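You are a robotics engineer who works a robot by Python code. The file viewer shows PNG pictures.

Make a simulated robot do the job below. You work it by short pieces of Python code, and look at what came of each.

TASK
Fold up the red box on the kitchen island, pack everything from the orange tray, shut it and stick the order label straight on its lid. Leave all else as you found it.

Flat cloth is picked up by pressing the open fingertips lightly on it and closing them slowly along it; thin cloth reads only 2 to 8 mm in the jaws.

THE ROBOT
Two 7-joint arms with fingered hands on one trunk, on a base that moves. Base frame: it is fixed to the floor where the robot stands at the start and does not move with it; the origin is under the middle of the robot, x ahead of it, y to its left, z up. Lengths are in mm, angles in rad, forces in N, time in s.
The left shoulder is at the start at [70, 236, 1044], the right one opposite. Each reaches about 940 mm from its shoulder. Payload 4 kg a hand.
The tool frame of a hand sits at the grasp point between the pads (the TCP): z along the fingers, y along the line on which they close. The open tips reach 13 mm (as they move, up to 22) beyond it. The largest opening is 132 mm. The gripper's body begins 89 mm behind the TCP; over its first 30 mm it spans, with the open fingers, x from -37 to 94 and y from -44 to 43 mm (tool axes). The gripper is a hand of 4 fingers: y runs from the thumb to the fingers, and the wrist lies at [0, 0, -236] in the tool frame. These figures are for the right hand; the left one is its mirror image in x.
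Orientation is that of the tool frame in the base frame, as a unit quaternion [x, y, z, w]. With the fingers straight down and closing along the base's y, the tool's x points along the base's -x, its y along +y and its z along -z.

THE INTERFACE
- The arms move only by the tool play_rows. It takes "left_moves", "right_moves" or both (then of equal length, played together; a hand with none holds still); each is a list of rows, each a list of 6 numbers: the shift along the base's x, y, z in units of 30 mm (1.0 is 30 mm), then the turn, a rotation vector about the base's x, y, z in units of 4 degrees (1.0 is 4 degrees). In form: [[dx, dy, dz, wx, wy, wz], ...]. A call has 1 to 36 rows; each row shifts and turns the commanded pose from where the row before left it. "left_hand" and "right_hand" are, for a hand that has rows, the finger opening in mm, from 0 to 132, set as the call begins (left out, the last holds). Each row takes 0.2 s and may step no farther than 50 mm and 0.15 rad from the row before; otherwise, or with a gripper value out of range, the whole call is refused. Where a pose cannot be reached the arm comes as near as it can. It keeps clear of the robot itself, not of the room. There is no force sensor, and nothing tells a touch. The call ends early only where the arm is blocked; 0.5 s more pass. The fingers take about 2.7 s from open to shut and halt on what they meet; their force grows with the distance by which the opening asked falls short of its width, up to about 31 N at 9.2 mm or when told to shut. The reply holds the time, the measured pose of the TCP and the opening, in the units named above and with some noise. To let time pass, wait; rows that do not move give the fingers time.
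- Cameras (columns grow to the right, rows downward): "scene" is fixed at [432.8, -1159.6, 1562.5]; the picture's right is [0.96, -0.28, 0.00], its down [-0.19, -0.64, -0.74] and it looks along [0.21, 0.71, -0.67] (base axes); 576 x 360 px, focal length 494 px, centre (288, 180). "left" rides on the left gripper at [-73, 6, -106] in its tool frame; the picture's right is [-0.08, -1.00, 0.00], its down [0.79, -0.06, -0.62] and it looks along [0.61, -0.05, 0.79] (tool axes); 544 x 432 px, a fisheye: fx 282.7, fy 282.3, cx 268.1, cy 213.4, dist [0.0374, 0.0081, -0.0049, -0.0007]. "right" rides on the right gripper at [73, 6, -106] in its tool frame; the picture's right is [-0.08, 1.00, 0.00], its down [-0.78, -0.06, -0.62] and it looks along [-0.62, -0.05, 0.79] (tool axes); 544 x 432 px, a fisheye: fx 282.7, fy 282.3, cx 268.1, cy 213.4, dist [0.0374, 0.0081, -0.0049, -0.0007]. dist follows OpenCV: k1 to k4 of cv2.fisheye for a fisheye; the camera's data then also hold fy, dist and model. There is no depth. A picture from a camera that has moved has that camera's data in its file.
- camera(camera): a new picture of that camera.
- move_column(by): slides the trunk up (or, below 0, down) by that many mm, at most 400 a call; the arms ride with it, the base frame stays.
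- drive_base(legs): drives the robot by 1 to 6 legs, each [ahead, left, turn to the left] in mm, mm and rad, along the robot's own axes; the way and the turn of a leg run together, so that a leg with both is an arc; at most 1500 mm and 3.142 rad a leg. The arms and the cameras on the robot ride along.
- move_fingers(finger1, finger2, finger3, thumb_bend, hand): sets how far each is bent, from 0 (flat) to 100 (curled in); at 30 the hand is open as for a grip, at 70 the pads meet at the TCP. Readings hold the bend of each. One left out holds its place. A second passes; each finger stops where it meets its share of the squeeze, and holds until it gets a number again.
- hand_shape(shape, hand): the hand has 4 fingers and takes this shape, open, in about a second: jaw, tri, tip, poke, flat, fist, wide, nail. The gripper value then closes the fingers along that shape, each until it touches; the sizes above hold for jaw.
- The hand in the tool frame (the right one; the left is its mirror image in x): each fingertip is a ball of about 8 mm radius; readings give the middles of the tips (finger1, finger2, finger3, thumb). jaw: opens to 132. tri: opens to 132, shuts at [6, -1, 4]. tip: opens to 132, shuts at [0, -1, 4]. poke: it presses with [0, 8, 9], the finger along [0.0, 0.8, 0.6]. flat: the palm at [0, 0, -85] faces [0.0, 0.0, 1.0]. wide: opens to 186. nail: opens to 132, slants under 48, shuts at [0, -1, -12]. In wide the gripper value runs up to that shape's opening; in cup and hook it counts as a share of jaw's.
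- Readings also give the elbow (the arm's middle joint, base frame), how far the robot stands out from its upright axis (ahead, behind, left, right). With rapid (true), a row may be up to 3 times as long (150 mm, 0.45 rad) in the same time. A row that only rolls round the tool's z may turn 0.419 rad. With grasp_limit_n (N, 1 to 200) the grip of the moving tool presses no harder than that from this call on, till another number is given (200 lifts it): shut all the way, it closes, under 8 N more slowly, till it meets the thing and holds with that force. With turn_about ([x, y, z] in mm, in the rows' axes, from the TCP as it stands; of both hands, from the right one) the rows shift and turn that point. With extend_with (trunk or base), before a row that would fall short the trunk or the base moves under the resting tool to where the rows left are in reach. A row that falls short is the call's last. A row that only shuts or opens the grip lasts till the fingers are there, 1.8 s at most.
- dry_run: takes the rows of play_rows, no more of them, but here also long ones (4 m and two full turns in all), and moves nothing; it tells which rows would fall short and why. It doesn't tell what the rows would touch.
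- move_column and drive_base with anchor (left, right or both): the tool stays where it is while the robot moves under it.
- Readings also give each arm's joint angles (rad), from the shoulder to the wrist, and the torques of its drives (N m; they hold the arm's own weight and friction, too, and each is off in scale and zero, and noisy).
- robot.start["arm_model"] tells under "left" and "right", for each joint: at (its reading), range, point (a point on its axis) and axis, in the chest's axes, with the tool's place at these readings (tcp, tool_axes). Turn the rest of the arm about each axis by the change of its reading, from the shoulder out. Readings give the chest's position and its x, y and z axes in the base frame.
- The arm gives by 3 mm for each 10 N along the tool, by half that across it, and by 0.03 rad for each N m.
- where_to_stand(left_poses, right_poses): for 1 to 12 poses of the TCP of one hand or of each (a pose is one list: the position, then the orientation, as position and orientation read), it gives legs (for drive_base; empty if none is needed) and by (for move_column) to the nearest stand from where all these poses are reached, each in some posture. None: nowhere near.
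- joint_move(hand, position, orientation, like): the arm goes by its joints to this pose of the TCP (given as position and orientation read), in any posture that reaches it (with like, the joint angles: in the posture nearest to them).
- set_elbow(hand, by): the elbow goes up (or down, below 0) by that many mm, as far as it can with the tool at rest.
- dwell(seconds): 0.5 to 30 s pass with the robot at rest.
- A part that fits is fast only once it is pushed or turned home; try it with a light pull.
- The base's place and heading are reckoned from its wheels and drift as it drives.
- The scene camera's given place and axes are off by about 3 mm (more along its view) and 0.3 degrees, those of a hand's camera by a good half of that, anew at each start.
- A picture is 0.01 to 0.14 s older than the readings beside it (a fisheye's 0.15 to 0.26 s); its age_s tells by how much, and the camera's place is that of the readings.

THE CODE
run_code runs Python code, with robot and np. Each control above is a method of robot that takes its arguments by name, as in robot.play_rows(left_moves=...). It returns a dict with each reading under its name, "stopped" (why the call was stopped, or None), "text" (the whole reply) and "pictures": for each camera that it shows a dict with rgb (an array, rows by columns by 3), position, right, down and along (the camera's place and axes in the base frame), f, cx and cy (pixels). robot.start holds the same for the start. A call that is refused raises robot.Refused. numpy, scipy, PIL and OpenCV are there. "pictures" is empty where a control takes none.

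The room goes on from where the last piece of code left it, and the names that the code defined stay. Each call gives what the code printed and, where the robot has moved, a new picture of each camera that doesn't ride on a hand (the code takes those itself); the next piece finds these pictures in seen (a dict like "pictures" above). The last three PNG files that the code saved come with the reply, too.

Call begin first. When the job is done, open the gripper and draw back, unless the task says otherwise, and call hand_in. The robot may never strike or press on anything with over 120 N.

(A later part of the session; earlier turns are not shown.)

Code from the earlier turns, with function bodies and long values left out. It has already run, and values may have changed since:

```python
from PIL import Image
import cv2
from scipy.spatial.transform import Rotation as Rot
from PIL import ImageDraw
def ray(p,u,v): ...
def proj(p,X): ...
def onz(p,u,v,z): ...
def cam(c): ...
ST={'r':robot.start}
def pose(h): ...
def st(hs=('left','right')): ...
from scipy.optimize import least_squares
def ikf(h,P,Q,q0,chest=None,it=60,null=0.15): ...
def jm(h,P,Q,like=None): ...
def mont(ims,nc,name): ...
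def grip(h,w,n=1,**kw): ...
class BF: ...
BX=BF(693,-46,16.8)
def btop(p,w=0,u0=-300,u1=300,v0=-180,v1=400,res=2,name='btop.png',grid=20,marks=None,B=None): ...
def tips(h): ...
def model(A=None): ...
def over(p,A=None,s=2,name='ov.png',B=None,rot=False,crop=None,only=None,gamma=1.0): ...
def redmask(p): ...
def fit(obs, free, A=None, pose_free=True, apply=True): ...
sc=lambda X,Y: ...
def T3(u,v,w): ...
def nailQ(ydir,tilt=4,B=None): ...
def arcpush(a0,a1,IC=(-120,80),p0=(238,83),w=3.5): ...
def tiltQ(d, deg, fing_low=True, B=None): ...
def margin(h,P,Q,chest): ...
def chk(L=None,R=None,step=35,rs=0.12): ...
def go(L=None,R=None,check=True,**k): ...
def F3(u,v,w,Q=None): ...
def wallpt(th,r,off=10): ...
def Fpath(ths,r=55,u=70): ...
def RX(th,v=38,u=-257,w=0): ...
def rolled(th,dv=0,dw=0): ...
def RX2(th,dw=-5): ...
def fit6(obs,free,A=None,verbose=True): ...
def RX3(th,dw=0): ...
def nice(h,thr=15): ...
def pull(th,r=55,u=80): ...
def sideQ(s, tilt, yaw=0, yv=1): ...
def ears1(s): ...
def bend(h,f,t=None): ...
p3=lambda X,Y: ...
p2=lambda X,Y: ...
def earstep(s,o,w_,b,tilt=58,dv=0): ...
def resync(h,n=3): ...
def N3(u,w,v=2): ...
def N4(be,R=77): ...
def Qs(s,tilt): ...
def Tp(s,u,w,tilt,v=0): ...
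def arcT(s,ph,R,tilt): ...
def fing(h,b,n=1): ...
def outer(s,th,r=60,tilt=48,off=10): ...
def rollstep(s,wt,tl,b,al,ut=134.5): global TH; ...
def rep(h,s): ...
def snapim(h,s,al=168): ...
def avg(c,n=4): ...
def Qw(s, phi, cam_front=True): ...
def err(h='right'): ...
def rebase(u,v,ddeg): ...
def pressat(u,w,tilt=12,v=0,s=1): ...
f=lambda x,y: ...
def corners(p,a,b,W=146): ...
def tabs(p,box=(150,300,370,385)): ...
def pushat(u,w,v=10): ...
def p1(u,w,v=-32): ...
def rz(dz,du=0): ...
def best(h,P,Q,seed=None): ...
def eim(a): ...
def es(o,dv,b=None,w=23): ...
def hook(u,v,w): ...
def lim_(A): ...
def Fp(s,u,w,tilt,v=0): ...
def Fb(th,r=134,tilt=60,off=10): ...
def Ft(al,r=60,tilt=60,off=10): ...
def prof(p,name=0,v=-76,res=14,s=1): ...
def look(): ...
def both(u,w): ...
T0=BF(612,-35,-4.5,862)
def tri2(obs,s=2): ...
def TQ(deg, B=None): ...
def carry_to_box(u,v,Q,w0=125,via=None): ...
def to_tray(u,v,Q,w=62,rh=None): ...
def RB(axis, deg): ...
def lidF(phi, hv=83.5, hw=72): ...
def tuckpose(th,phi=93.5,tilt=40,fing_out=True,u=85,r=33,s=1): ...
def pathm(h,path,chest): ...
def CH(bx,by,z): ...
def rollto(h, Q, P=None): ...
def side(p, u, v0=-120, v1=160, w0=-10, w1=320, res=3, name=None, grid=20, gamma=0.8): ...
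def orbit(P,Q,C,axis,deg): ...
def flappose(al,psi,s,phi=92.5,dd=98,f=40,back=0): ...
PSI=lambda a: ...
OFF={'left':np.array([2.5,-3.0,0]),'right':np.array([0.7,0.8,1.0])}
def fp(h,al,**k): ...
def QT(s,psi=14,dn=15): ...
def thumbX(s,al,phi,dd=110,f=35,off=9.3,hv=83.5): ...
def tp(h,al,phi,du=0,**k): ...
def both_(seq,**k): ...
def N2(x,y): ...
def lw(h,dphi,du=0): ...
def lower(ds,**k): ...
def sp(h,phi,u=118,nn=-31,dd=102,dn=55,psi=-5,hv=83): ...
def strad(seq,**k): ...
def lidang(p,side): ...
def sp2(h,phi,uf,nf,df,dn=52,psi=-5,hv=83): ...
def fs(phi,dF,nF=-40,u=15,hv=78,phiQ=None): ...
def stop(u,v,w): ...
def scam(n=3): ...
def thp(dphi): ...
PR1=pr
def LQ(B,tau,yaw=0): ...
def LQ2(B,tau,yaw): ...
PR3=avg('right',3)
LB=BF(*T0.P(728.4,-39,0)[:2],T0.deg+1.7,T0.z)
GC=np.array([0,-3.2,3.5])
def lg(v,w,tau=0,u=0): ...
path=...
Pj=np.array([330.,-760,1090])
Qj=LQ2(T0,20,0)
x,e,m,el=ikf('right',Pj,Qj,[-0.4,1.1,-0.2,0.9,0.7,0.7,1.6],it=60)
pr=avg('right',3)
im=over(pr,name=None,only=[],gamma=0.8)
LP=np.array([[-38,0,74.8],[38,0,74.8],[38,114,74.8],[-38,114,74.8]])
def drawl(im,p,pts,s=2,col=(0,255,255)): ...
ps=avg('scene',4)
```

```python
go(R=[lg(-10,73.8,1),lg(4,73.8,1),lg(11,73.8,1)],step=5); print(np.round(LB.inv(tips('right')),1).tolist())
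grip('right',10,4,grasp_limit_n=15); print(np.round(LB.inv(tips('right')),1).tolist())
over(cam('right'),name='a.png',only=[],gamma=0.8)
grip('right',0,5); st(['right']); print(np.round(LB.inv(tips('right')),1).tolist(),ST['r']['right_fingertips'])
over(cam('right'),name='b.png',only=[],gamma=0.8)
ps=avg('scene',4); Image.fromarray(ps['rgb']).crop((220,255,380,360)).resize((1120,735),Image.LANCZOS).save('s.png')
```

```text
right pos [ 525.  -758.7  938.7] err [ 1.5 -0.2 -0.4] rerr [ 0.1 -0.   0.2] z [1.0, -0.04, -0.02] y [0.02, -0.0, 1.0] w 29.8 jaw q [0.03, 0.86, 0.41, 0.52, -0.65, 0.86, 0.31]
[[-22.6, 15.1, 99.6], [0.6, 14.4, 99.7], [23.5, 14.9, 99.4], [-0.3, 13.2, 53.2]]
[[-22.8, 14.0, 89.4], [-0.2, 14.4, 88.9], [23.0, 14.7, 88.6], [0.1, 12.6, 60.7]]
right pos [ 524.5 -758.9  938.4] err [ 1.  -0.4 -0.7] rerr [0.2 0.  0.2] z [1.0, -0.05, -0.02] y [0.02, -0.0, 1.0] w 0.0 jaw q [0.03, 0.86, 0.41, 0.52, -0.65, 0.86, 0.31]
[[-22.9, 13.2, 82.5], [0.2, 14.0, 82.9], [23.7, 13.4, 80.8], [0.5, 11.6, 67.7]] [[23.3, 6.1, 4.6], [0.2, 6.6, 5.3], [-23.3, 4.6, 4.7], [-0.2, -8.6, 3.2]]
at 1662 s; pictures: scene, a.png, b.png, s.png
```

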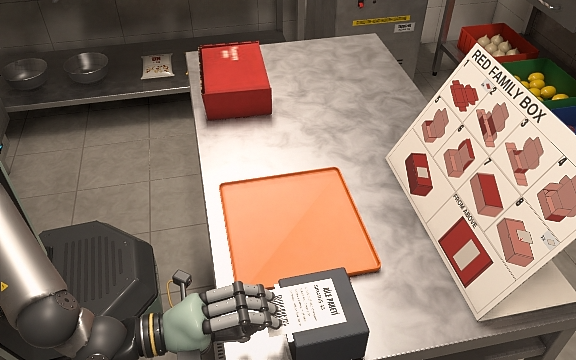

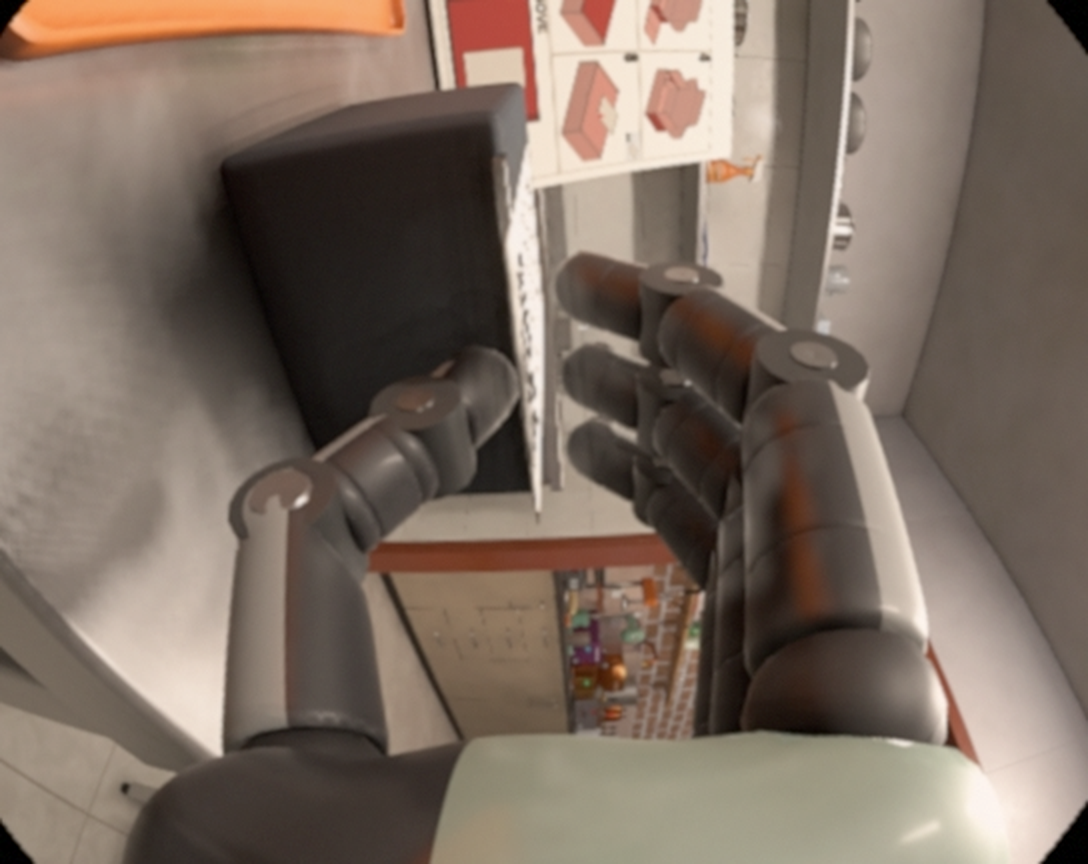

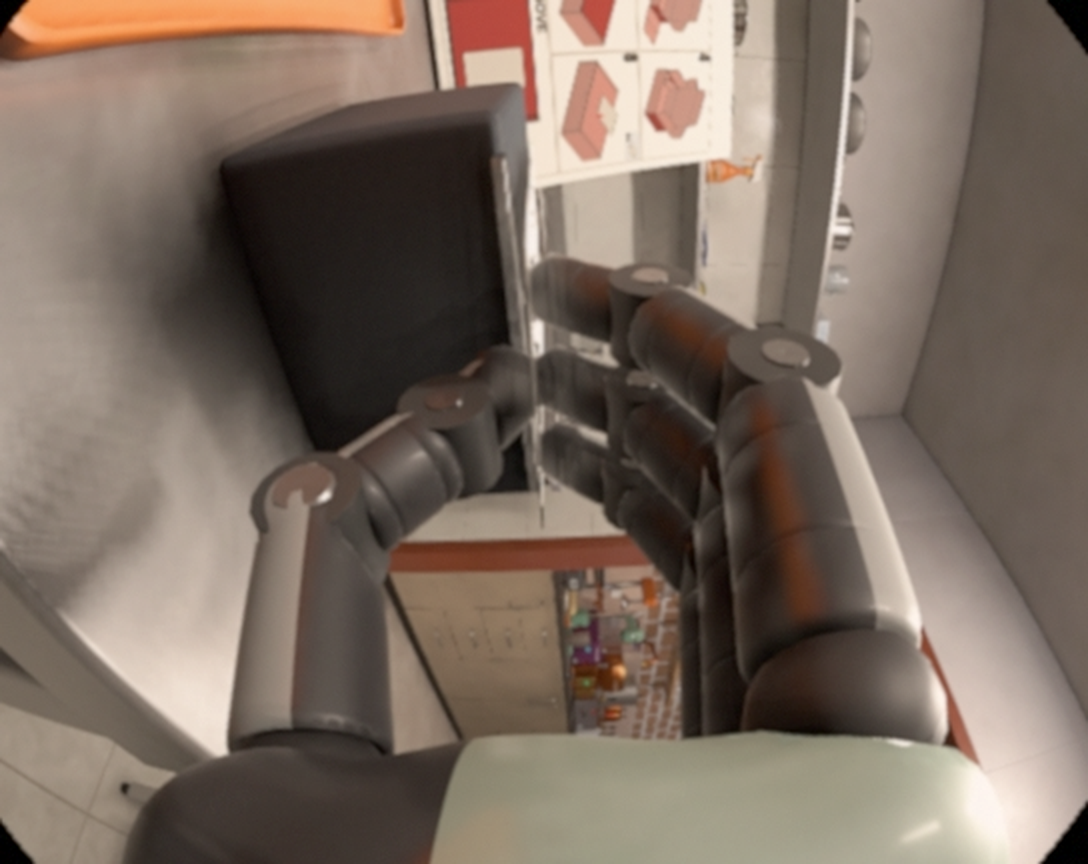

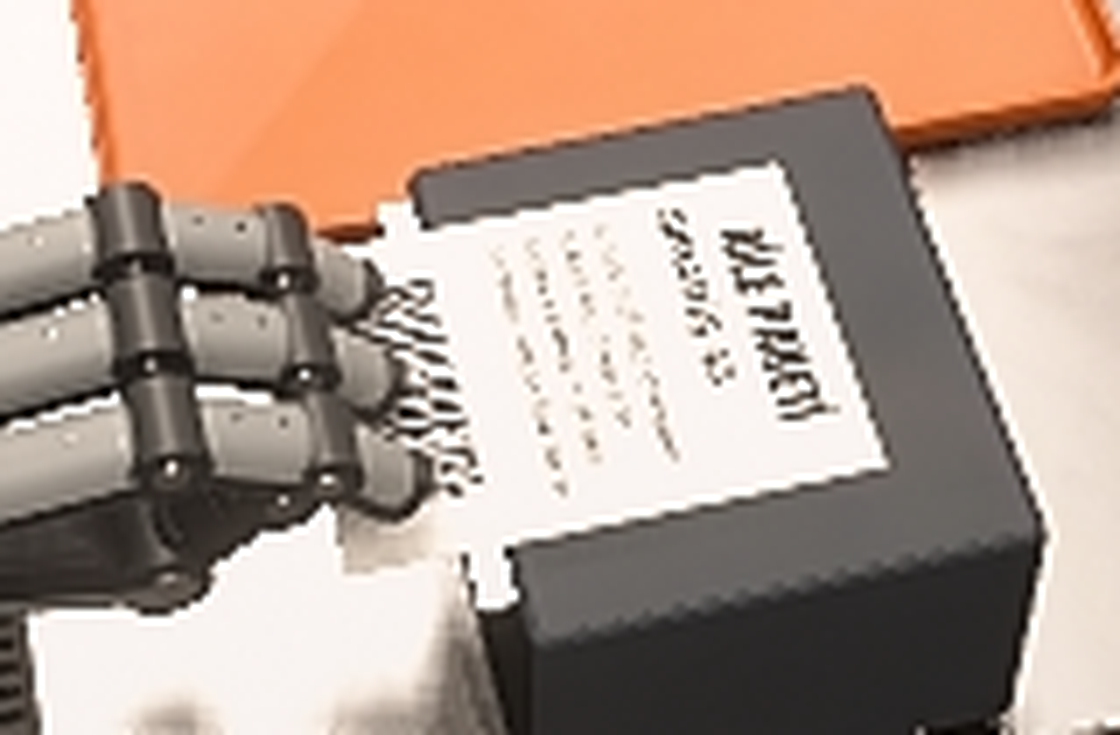

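```python
go(R=[lg(10,78,1),lg(8,85,1),lg(5,95,1)],step=4); print(ST['r']['right_fingertips'])
over(cam('right'),name='b.png',only=[],gamma=0.8)
ps=avg('scene',4); Image.fromarray(ps['rgb']).crop((220,245,380,360)).resize((1120,805),Image.LANCZOS).save('s.png')
```

```text
right pos [ 518.8 -758.5  959.6] err [ 1.3 -0.3 -0.7] rerr [0.2 0.  0.2] z [1.0, -0.05, -0.02] y [0.02, -0.0, 1.0] w 0.0 jaw q [-0.07, 0.83, 0.58, 0.68, -0.71, 0.74, 0.3]
[[23.3, 6.1, 4.6], [0.2, 6.6, 5.3], [-23.3, 4.6, 4.7], [-0.2, -8.6, 3.2]]
at 1664 s; pictures: scene, b.png, s.png
```

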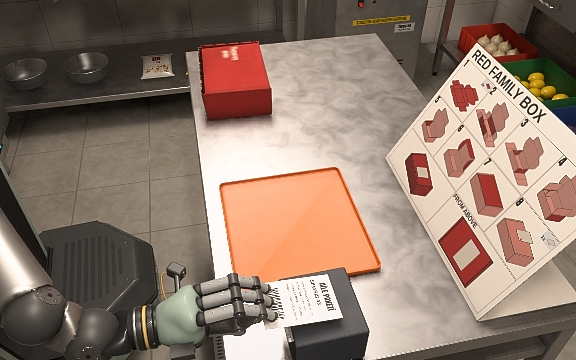

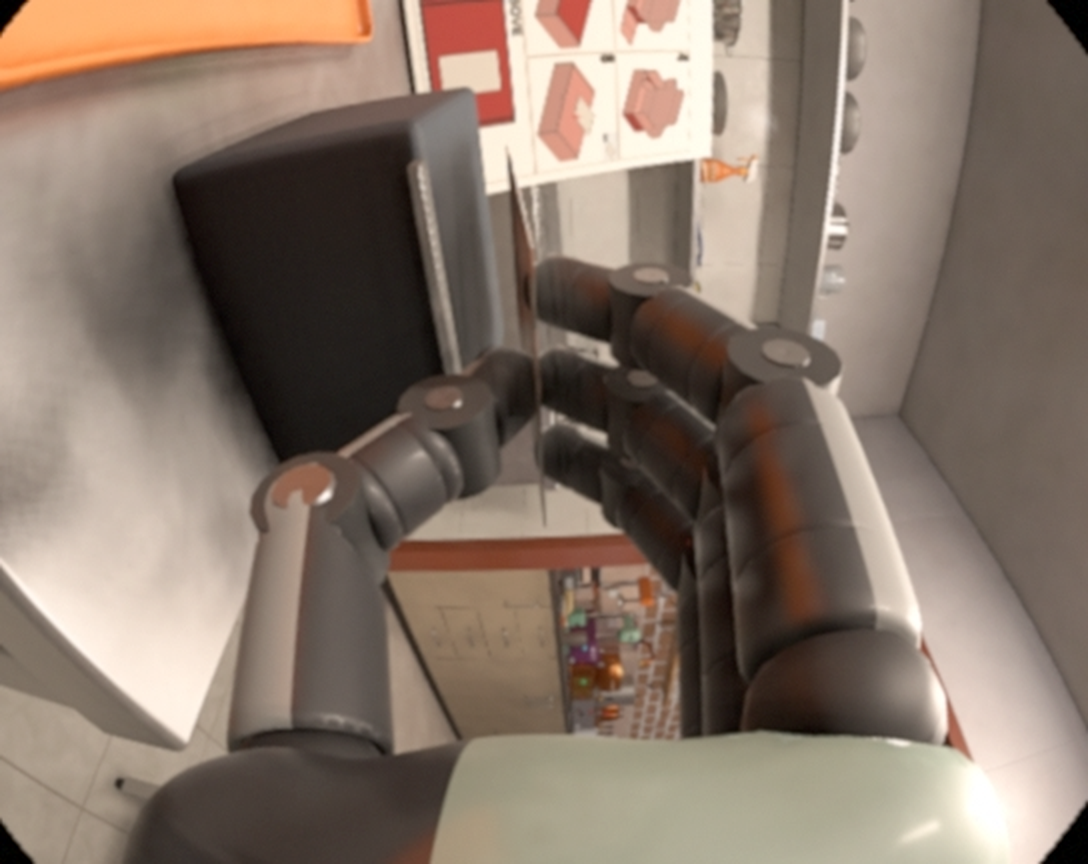

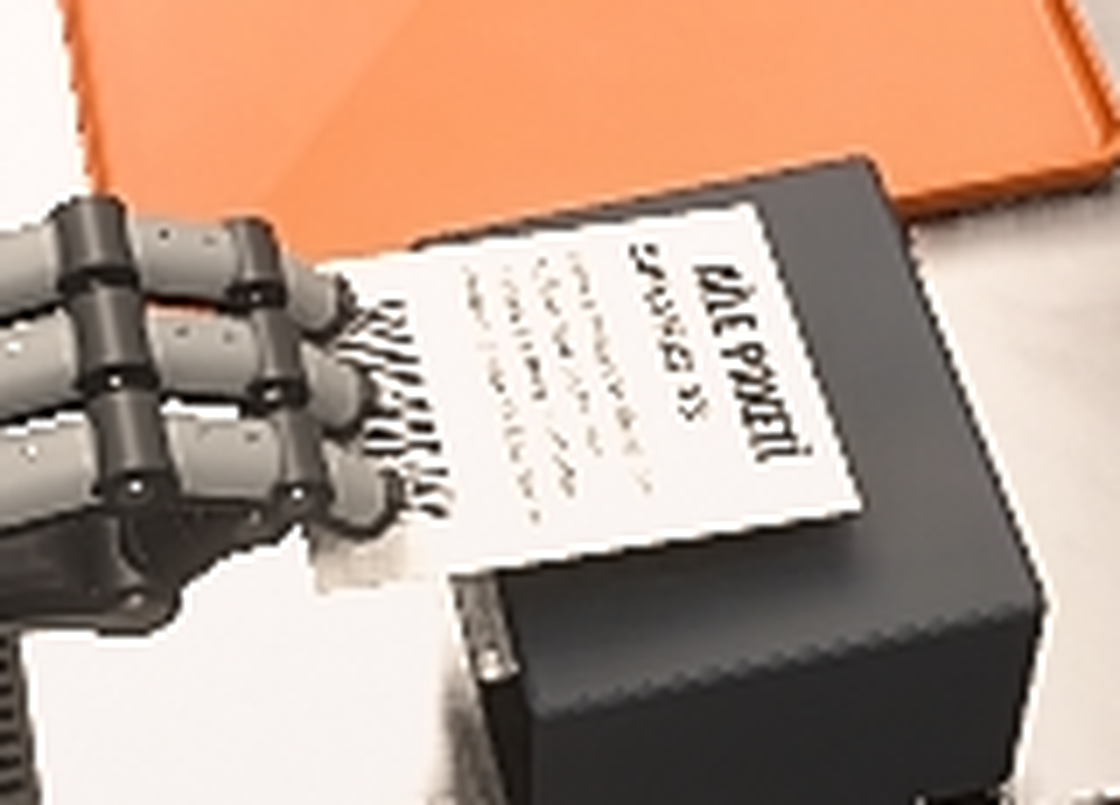

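```python
def lb(u,v,w,tau,yaw=0,roll=0,B=None):
    B=B or BX;Q=Rot.from_rotvec([0,0,np.radians(yaw)])*LQ2(B,tau,0)*Rot.from_rotvec([0,0,np.radians(roll)]); return B.P(u,v,w)-Q.apply(GC)+OFF['right'],Q
go(L=[(BX.P(-260,0,260),None)],quiet=True)
go(R=[lg(0,140,3)],step=10,quiet=True);nice('right')
for X in [(560,0,150,5),(430,20,150,8),(300,20,150,10),(180,0,160,12),(30,-40,175,15)]:
    go(R=[lb(*X)],step=20);nice('right')
over(cam('right'),name='b.png',only=[],gamma=0.8)
```

```text
right pos [ 545.8 -582.8 1015.5] err [-0.1 -0.7  0. ] rerr [ 0.2 -0.4  0.2] z [0.99, -0.11, -0.08] y [0.08, -0.01, 1.0] w 0.0 jaw q [-0.27, 0.3, 0.8, 1.7, -0.62, 0.03, 0.42]
elbow right 20 [-0.36, 0.39, 0.69, 1.72, -0.46, 0.07, 0.51]
right pos [ 581.  -455.9 1015.1] err [ 0.1 -0.6 -0.6] rerr [-0.  -0.3 -0.2] z [0.98, -0.12, -0.13] y [0.13, -0.02, 0.99] w 0.0 jaw q [-0.32, 0.21, 0.49, 1.96, -0.32, -0.21, 0.38]
elbow right 24 [-0.39, 0.35, 0.38, 1.96, -0.17, -0.19, 0.47]
right pos [ 597.1 -325.9 1015.1] err [ 1.1  0.3 -0.7] rerr [-0.1  0.2 -0.1] z [0.98, -0.12, -0.18] y [0.18, -0.02, 0.98] w 0.0 jaw q [-0.33, 0.15, 0.1, 2.09, 0.05, -0.39, 0.17]
elbow right 28 [-0.34, 0.42, -0.09, 2.09, 0.3, -0.4, 0.31]
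right pos [ 592.1 -206.  1025. ] err [ 2.1 -1.3 -0.9] rerr [-0.4 -0.  -0. ] z [0.97, -0.11, -0.21] y [0.21, -0.02, 0.98] w 0.0 jaw q [-0.26, 0.14, -0.35, 2.14, 0.54, -0.46, -0.11]
right pos [ 569.   -53.4 1040.1] err [ 1.2 -2.3 -0.9] rerr [0.1 0.  0.2] z [0.96, -0.11, -0.26] y [0.26, -0.03, 0.97] w 0.0 jaw q [-0.16, -0.11, -0.74, 2.05, 0.96, -0.38, -0.47]
at 1681 s; pictures: scene, b.png
```

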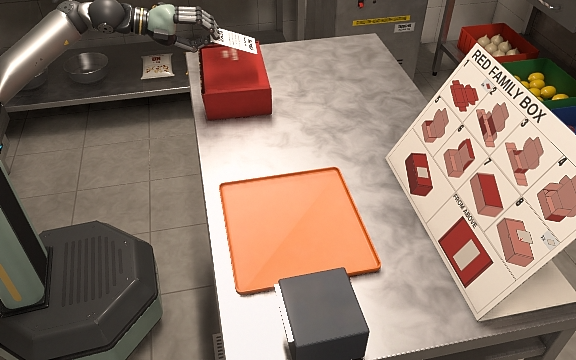

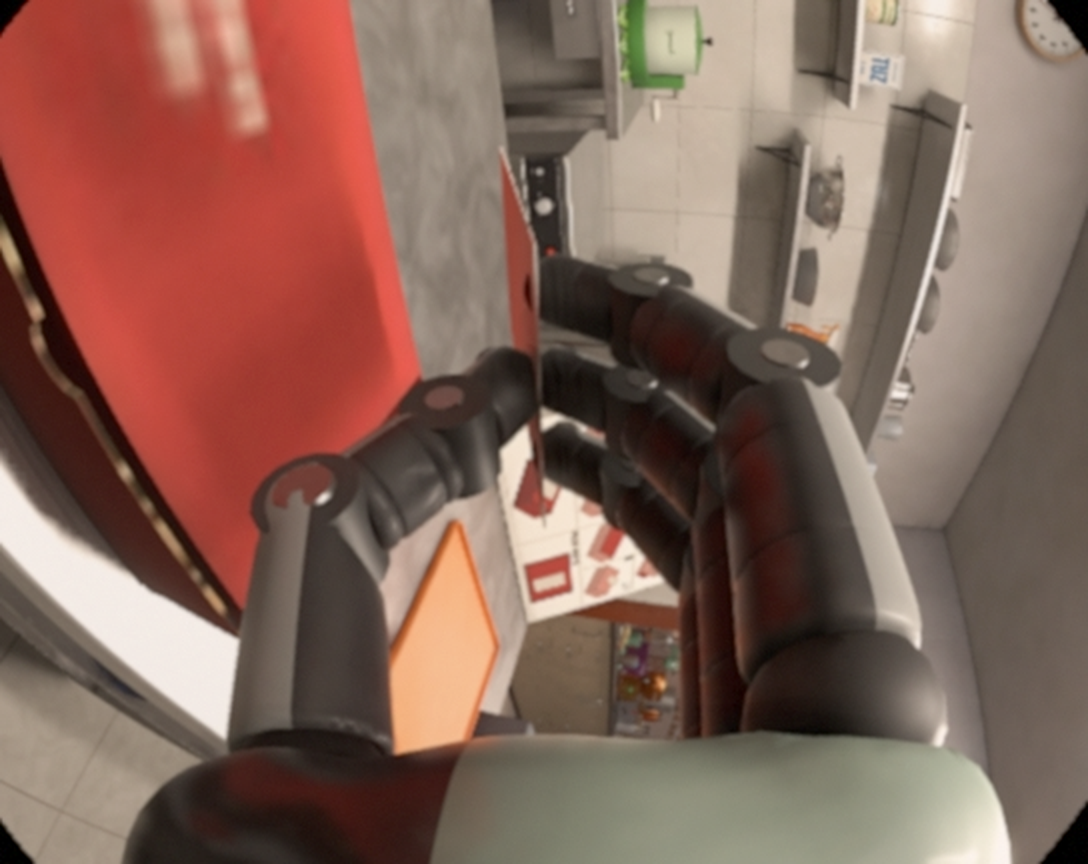

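```python
def und(p,pts):
    out=[]
    for x,y in pts:
        o,d=ray(p,(x+.5)/2-.5,(y+.5)/2-.5);out.append([d@p['right']/(d@p['along']),d@p['down']/(d@p['along'])])
    return np.array(out,np.float32)
for p,R_,L_ in((PR3,[(626,595),(760,608),(745,691),(616,676)],[(661,609),(703,613),(696,679),(653,672)]),(PR1,[(633,589),(770,598),(759,688),(626,677)],[(667,603),(712,606),(708,672),(663,668)])):
    Hm_=cv2.getPerspectiveTransform(und(p,R_),np.float32([[125,-80],[-125,-80],[-125,80],[125,80]]))
    q=cv2.perspectiveTransform(und(p,L_)[None],Hm_)[0];print(np.round(q).tolist(),q.mean(0))
QLt=BX.Q((0.35,0.15,-1),(0,-1,0))
print(best('left',BX.P(-10,30,250),QLt))
go(L=[(BX.P(-120,20,270),QLt),(BX.P(-10,30,260),QLt)]);nice('left')
PLa=avg('left',3);over(PLa,name='a.png',only=[]);btop(PLa,w=72,u0=-150,u1=150,v0=-110,v1=110,res=4,name='m.png');
```

```text
[[57.0, -61.0], [-22.0, -62.0], [-28.0, 66.0], [55.0, 62.0]] [15.4  1.1]
[[61.0, -61.0], [-21.0, -61.0], [-27.0, 57.0], [57.0, 56.0]] [17.6 -2.2]
(np.float64(0.5361548489933762), array([ 1.9,  0.2, -2. ,  1.4, -0.9,  0.4, -0.4]))
left pos [ 644.2  -19.9 1120.9] err [-0.2 -0.2 -1.1] rerr [ 0.1  0.2 -0.1] z [0.1, -0.34, -0.94] y [-0.99, 0.07, -0.13] w 131.0 jaw q [1.9, 0.24, -1.94, 1.37, -0.97, 0.41, -0.41]
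at 1684 s; pictures: scene, a.png, m.png
```

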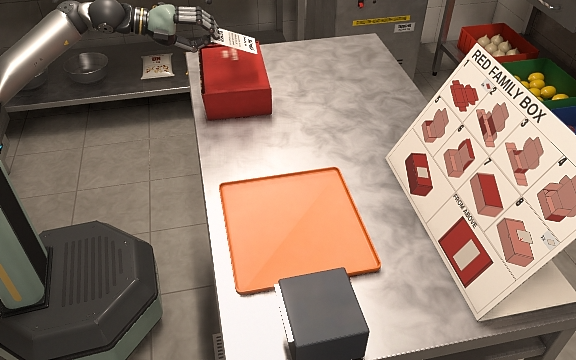

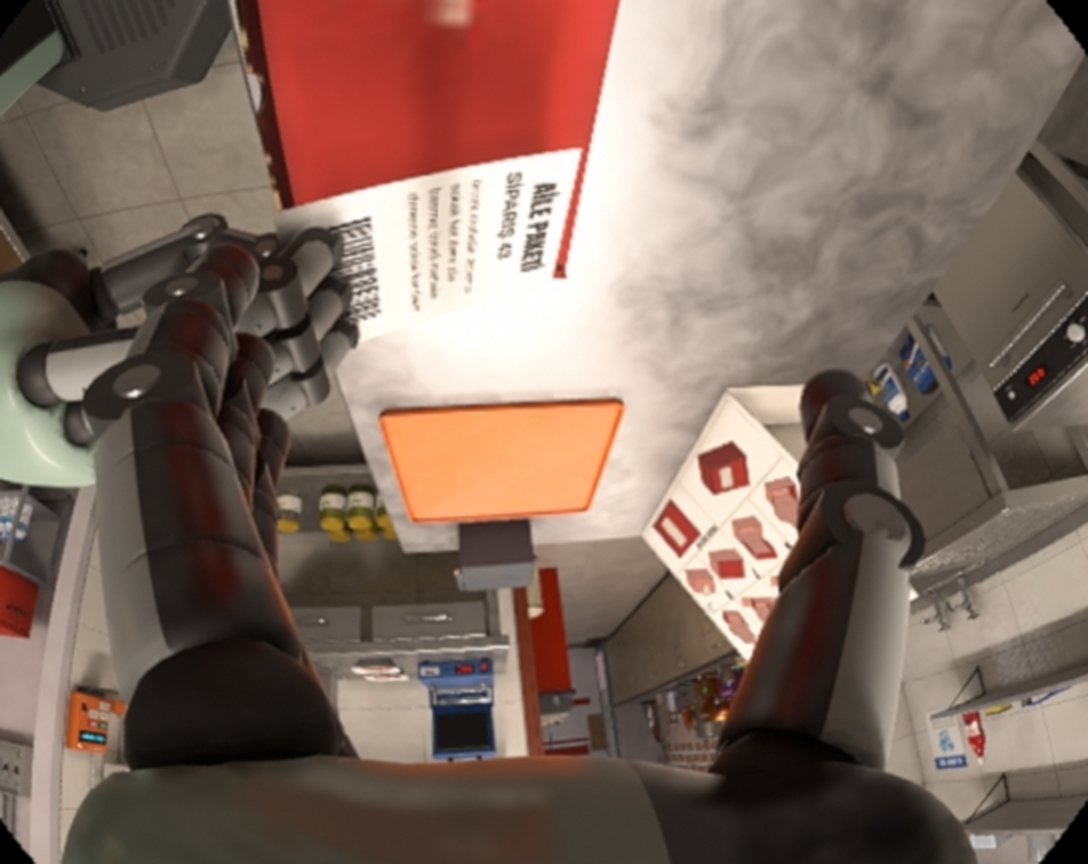

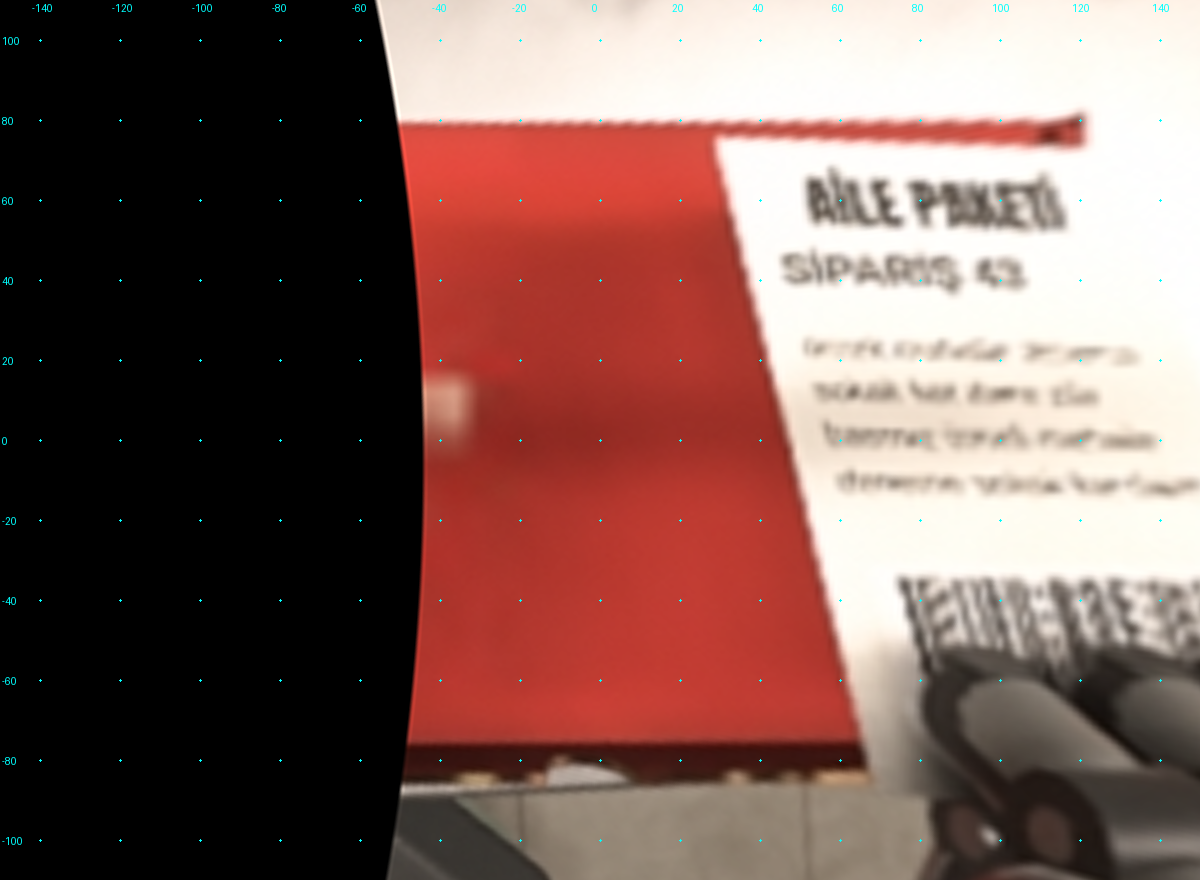

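```python
pr=cam('right');P,Q=pose('right')
def ontool(p,px,x0):
    o,d=ray(p,(px[0]+.5)/2-.5,(px[1]+.5)/2-.5);o=Q.inv().apply(o-P);d=Q.inv().apply(d);return np.round(o+d*(x0-o[0])/d[0],1)
for nm,px,x0 in(('DIP',(445,400),10),('PIP',(303,487),11),('DIP outer',(425,382),10),('PIP outer',(262,462),11),('label FL',(501,150),38),('label NL',(539,250),38),('label NR',(546,525),-38)): print(nm,ontool(pr,px,x0))
go(L=[(BX.P(-60,40,260),BX.Q((0.1,0.1,-1),(0,-1,0)))],quiet=True)
go(R=[lb(17,-31,150,23),lb(17,-31,132,23)],step=10);nice('right')
go(L=[(BX.P(0,55,215),BX.Q((0.0,0.12,-1),(0,-1,0)))],step=15);nice('left')
PLa=avg('left',3);over(PLa,name='a.png',only=[]);pr=avg('right',2);over(pr,name='b.png',only=[],gamma=0.8);
```

```text
DIP [ 10.  -16.7 -17.1]
PIP [ 11.  -38.9 -41.7]
DIP outer [ 10. -22. -10.]
PIP outer [ 11.  -50.1 -34.4]
label FL [38.  -8.5 90.2]
label NL [ 38.    4.1 -13.2]
label NR [-38.    0.2  -8.2]
right pos [579.4 -40.7 997.9] err [ 0.6 -1.4 -0.4] rerr [-0.2 -0.3  0.1] z [0.92, -0.1, -0.39] y [0.38, -0.04, 0.92] w 0.0 jaw q [-0.07, -0.11, -0.76, 1.94, 1.05, -0.51, -0.44]
left pos [ 667.1  -31.3 1074.2] err [-1.   1.2 -2.8] rerr [-0.4  0.2 -0.1] z [0.11, -0.02, -0.99] y [-0.99, 0.11, -0.12] w 131.0 jaw q [1.89, -0.14, -2.14, 0.99, -1.13, 0.49, -0.5]
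at 1689 s; pictures: scene, a.png, b.png
```

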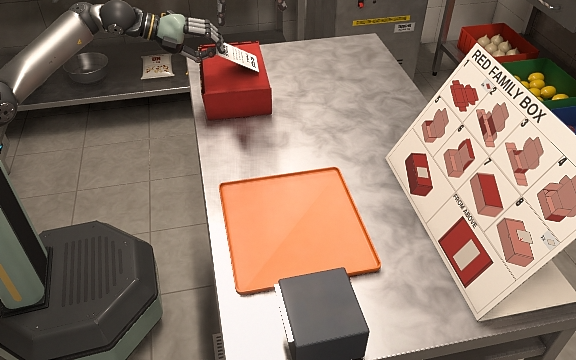

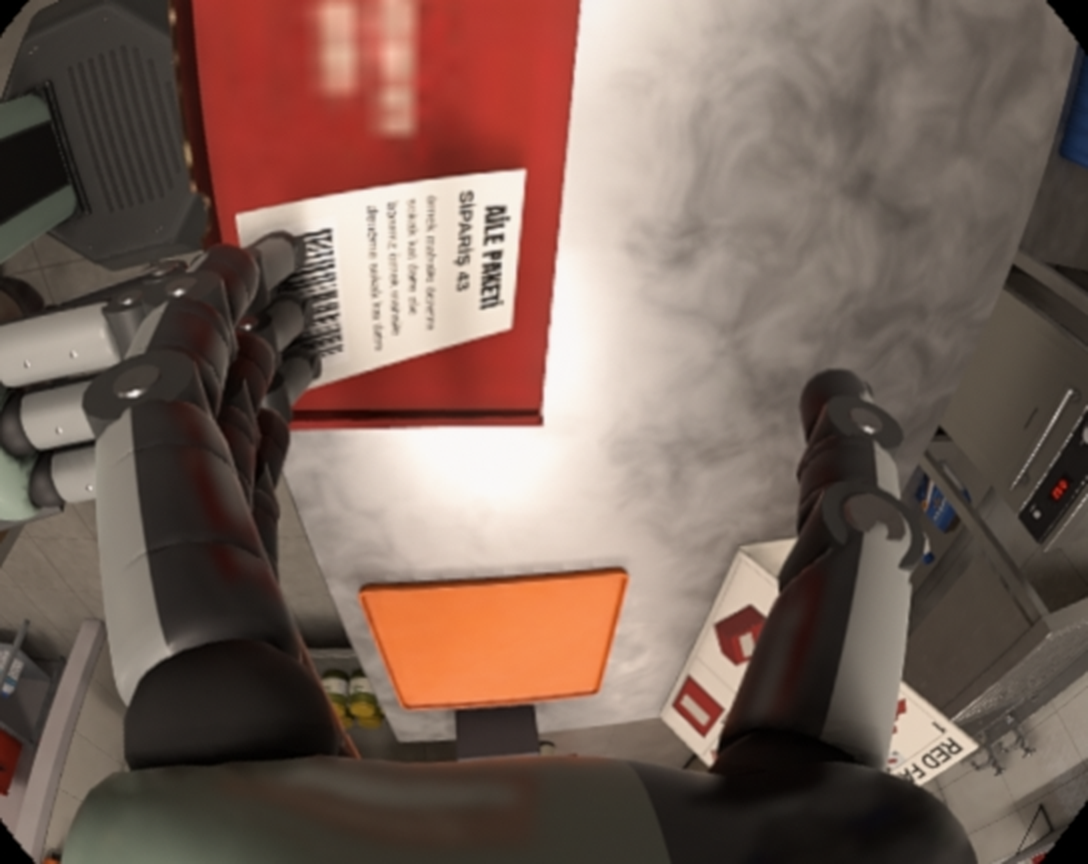

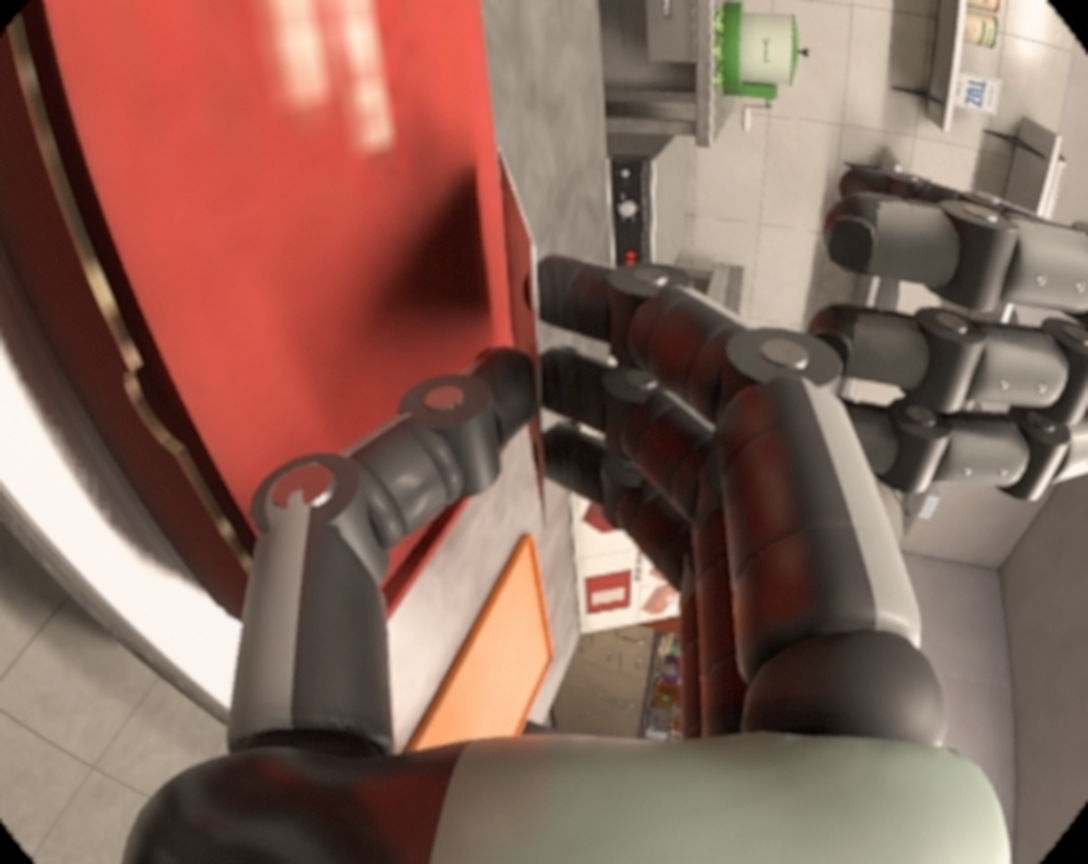

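```python
PRa=pr
go(L=[(BX.P(40,80,215),BX.Q((0.0,0.2,-1),(0,-1,0)))],step=15);nice('left')
PLb=avg('left',3);over(PLb,name='a.png',only=[]);
go(L=[(BX.P(-70,60,190),BX.Q((0.0,0.1,-1),(0,-1,0)))],step=15);nice('left')
PLc=avg('left',3);over(PLc,name='b.png',only=[]);
```

```text
left pos [ 686.4  -75.5 1073.9] err [-1.9 -0.3 -3.1] rerr [-0.2 -0.1 -0. ] z [0.2, -0.03, -0.98] y [-0.97, 0.11, -0.2] w 131.0 jaw q [1.85, -0.28, -2.18, 0.82, -1.1, 0.48, -0.49]
left pos [ 680.8   35.8 1049.4] err [-0.3 -0.6 -2.6] rerr [-0.2 -0.  -0.1] z [0.1, -0.02, -0.99] y [-0.99, 0.12, -0.1] w 131.0 jaw q [1.87, -0.02, -2.2, 1.06, -1.07, 0.47, -0.56]
at 1693 s; pictures: scene, a.png, b.png
```

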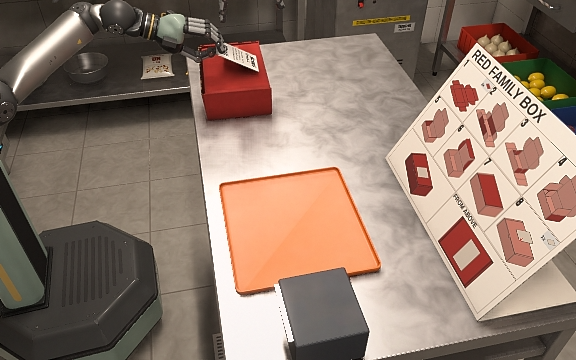

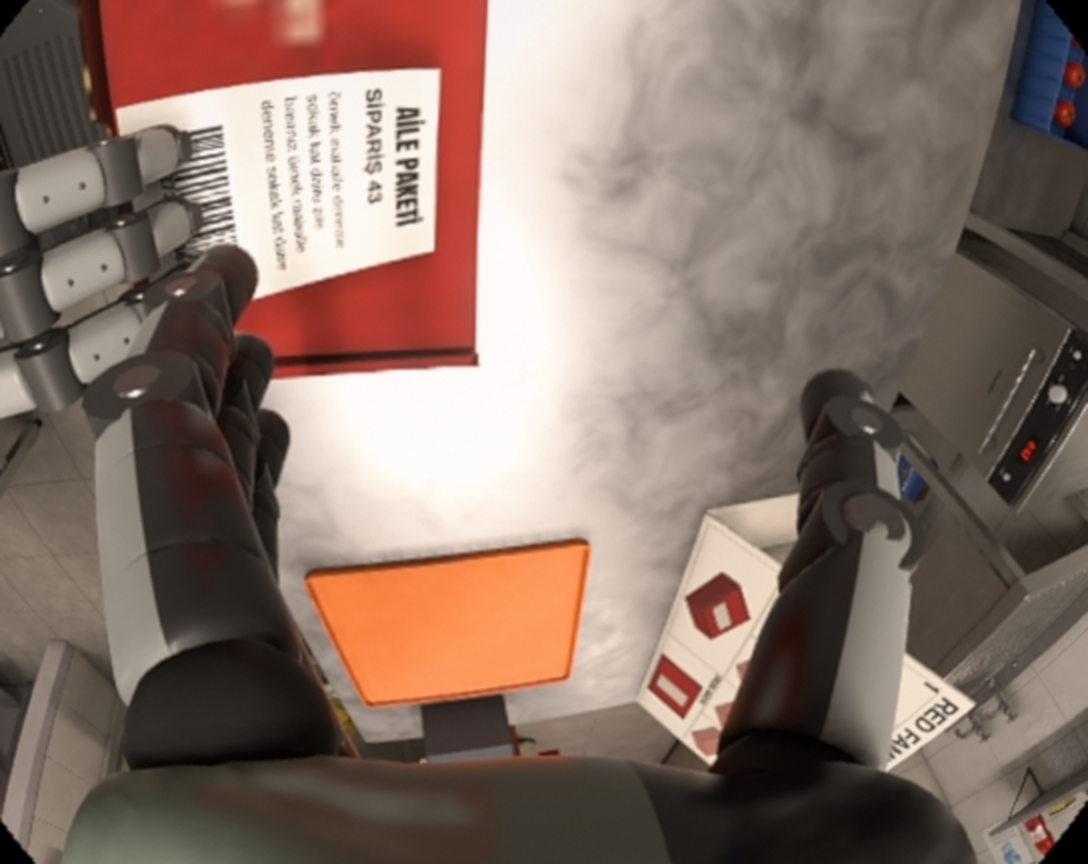

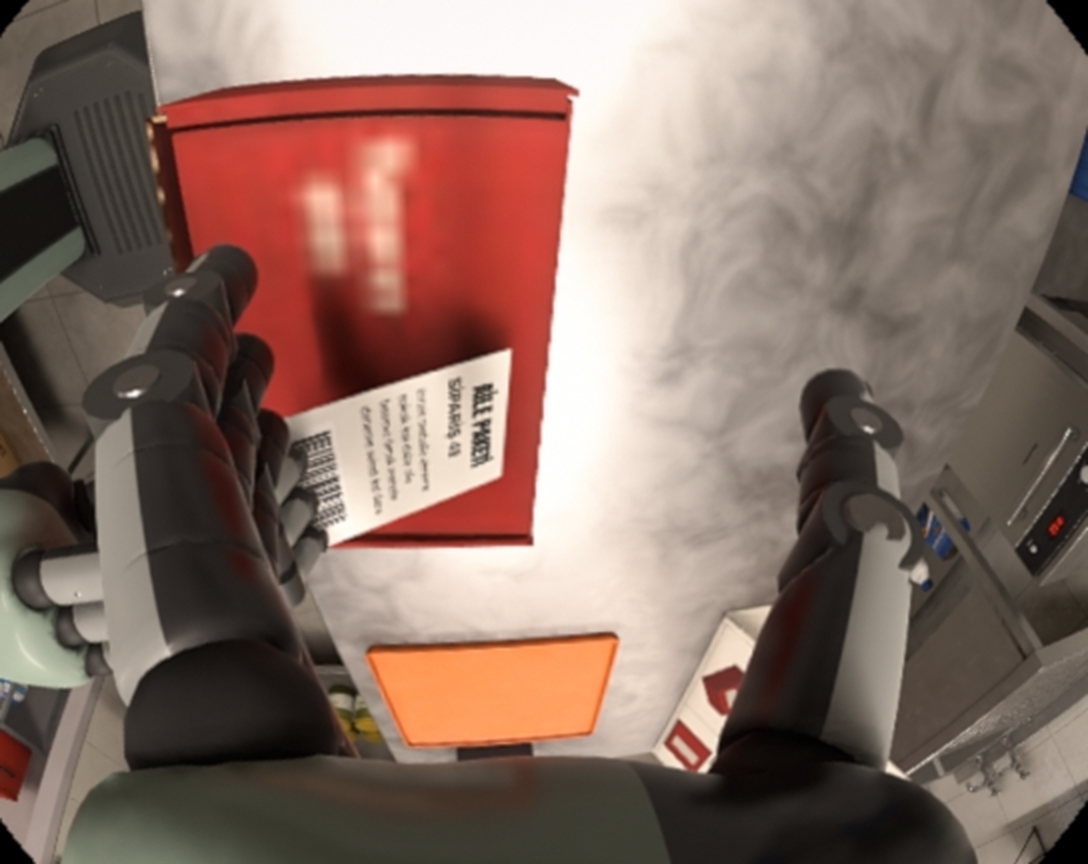

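```python
from scipy.ndimage import map_coordinates
def edgepts(p,A,Bp,sign,ch=1,n=25,R=4,t0=0.05,t1=0.95,thr=25):
    g=p['rgb'][:,:,ch].astype(float);out=[]
    for t in np.linspace(t0,t1,n):
        X=A+(Bp-A)*t;q=proj(p,X)[0];d=proj(p,X+(Bp-A)*0.01)[0]-q;d/=np.linalg.norm(d);nn=np.array([-d[1],d[0]])
        s=np.arange(-R,R+.01,.25);pts=q+s[:,None]*nn
        if pts.min()<1 or pts[:,0].max()>542 or pts[:,1].max()>430: continue
        v=map_coordinates(g,[pts[:,1],pts[:,0]],order=3,mode='nearest');gr=np.gradient(v)*4
        gr=np.abs(gr) if sign==0 else gr*sign
        k=np.argmax(gr)
        if gr[k]<thr or k<3 or k>len(s)-4: continue
        w=np.clip(gr-0.5*gr[k],0,None)*(np.abs(s-s[k])<2);out.append(q+nn*(w@s)/w.sum())
    return out
def rays(p,pts): return np.array([ray(p,*q)[1] for q in pts])
def labc(x):
    # x: far-edge middle (u,v,w), yaw, pitch (near end up), roll
    R=Rot.from_euler('ZXY',[x[3],-x[4],x[5]],degrees=True)
    return BX.o+(np.array(x[:3])+R.apply([[-38,-114,0],[38,-114,0],[38,0,0],[-38,0,0]]))@BX.M.T   # NL NR FR FL
def lres(p,rs,A,Bp):
    n=np.cross(A-p['position'],Bp-p['position']);n/=np.linalg.norm(n);return rs@n*283
x=np.array([17,59,84,0,28,0.])
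ob=[(PLa,3,(526,169)),(PLa,2,(512,327)),(PLa,0,(236,215)),(PLb,3,(440,69)),(PLb,2,(434,250)),(PLb,0,(116,109)),(PLc,3,(511,349)),(PLc,2,(502,477))]
s=least_squares(lambda x:np.concatenate([proj(p,labc(x)[i])[0]-N2(*q) for p,i,q in ob]),x);x=s.x;print(np.round(x,1),np.round(s.fun,1))
C=labc(x);E=[]
for p in(PLa,PLb,PLc):
    for i,j,t0,t1 in((0,3,0.25,0.95),(3,2,0.05,0.95),(2,1,0.05,0.6)):
        e=edgepts(p,C[i],C[j],0,t0=t0,t1=t1,R=3);E.append((p,rays(p,e),i,j))
s=least_squares(lambda x:np.concatenate([lres(p,r,labc(x)[i],labc(x)[j]) for p,r,i,j in E]),x,loss='soft_l1',f_scale=0.5);XL=s.x;print('label',np.round(XL,2),'rms',s.fun.std().round(2),[len(e[1]) for e in E])
def lineon(p,e,w):
    X=BX.inv(np.array([onz(p,*q,BX.z+w) for q in e]));return X
for nm,p in(('a',PLa),('b',PLb),('c',PLc)):
    e=edgepts(p,BX.P(-105,80,73),BX.P(105,80,73),0,R=6,n=40);X=lineon(p,e,73);k=np.polyfit(X[:,0],X[:,1],1);print(nm,'back edge v',k[1].round(1),'deg',np.degrees(k[0]).round(2),len(e),(X[:,1]-np.polyval(k,X[:,0])).std().round(2))
    C=labc(XL);e=edgepts(p,C[3],C[2],0,R=3);X=lineon(p,e,XL[2]);k=np.polyfit(X[:,0],X[:,1],1);print(nm,'label far edge v',k[1].round(1),'deg',np.degrees(k[0]).round(2))
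mont([btop(p,w=72,u0=-135,u1=135,v0=-100,v1=100,res=2.5,name=None,grid=10) for p in(PLa,PLc)],2,'m.png')
```

```text
[15.7 61.8 84.2  0.4 28.3  2.4] [ 0.2  0.8  0.3  1.1 -0.8  0.5  0.3 -0.5  0.6 -0.5  0.7 -0.5 -0.8 -0.  -0.9 -0.7]
label [15.8 61.6 84.  -0.  29.6  1.5] rms 0.58 [25, 25, 25, 25, 25, 25, 25, 25, 25]
a back edge v 80.1 deg 0.23 39 0.15
a label far edge v 61.7 deg -1.2
b back edge v 80.3 deg 0.14 30 0.14
b label far edge v 61.7 deg -1.08
c back edge v 81.3 deg 0.17 40 0.22
c label far edge v 62.8 deg -1.2
at 1693 s; pictures: m.png
```

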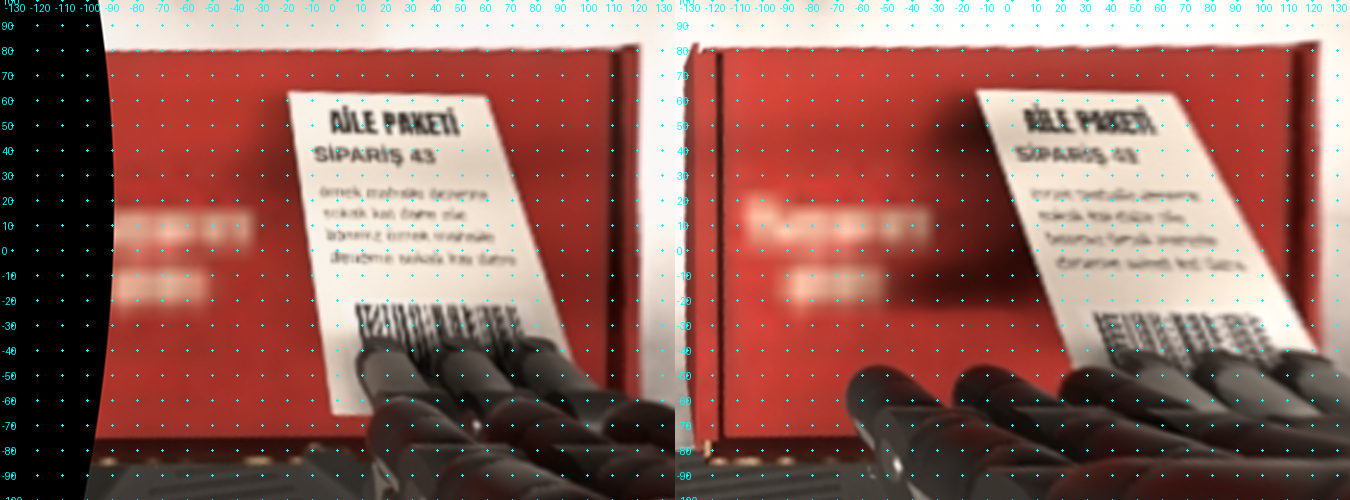

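```python
LA=dict(yaw=0.45,roll=-1.8)
go(R=[lb(17,-32.5,124,23,**LA)],step=4)
def measure(ps,x,free=None):
    for it in range(2):
        C=labc(x);E=[]
        for p in ps:
            for i,j,t0,t1 in((0,3,0.3,0.95),(3,2,0.05,0.95),(2,1,0.05,0.6)):
                e=edgepts(p,C[i],C[j],0,t0=t0,t1=t1,R=6 if it==0 else 3)
                if len(e)>3:E.append((p,rays(p,e),i,j))
        s=least_squares(lambda x:np.concatenate([lres(p,r,labc(x)[i],labc(x)[j]) for p,r,i,j in E]),x,loss='soft_l1',f_scale=0.5);x=s.x
    print('label',np.round(x,2),'rms',s.fun.std().round(2))
    for p in ps:
        e=edgepts(p,BX.P(-90,80,73),BX.P(105,80,73),0,R=6,n=40);X=lineon(p,e,73);k=np.polyfit(X[:,0],X[:,1],1)
        C=labc(x);e=edgepts(p,C[3],C[2],0,R=3);X2=lineon(p,e,x[2]);k2=np.polyfit(X2[:,0],X2[:,1],1)
        print('  back edge v %.1f deg %.2f | label far edge v %.1f deg %.2f'%(k[1],np.degrees(k[0]),np.polyval(k2,16),np.degrees(k2[0])))
    return x
Pc=avg('left',3)
go(L=[(BX.P(20,70,210),BX.Q((0.0,0.15,-1),(0,-1,0)))],step=15,quiet=True);Pa=avg('left',3)
XL=measure([Pc,Pa],np.array([15.8,60,76,0,29.6,0]))
over(Pa,name='a.png',only=[]);over(avg('right',2),name='b.png',only=[],gamma=0.8);
```

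```text
right pos [578.6 -39.6 989.9] err [ 1.3 -0.5 -0.4] rerr [0.3 0.1 0.2] z [0.92, -0.09, -0.39] y [0.39, -0.01, 0.92] w 0.0 jaw q [-0.08, -0.09, -0.76, 1.92, 1.03, -0.52, -0.43]
label [12.8 60.6 80.4  0.9 29.   1.9] rms 0.26
  back edge v 81.3 deg 0.20 | label far edge v 60.6 deg -0.40
  back edge v 81.4 deg 0.18 | label far edge v 60.6 deg 0.10
at 1695 s; pictures: scene, a.png, b.png
```

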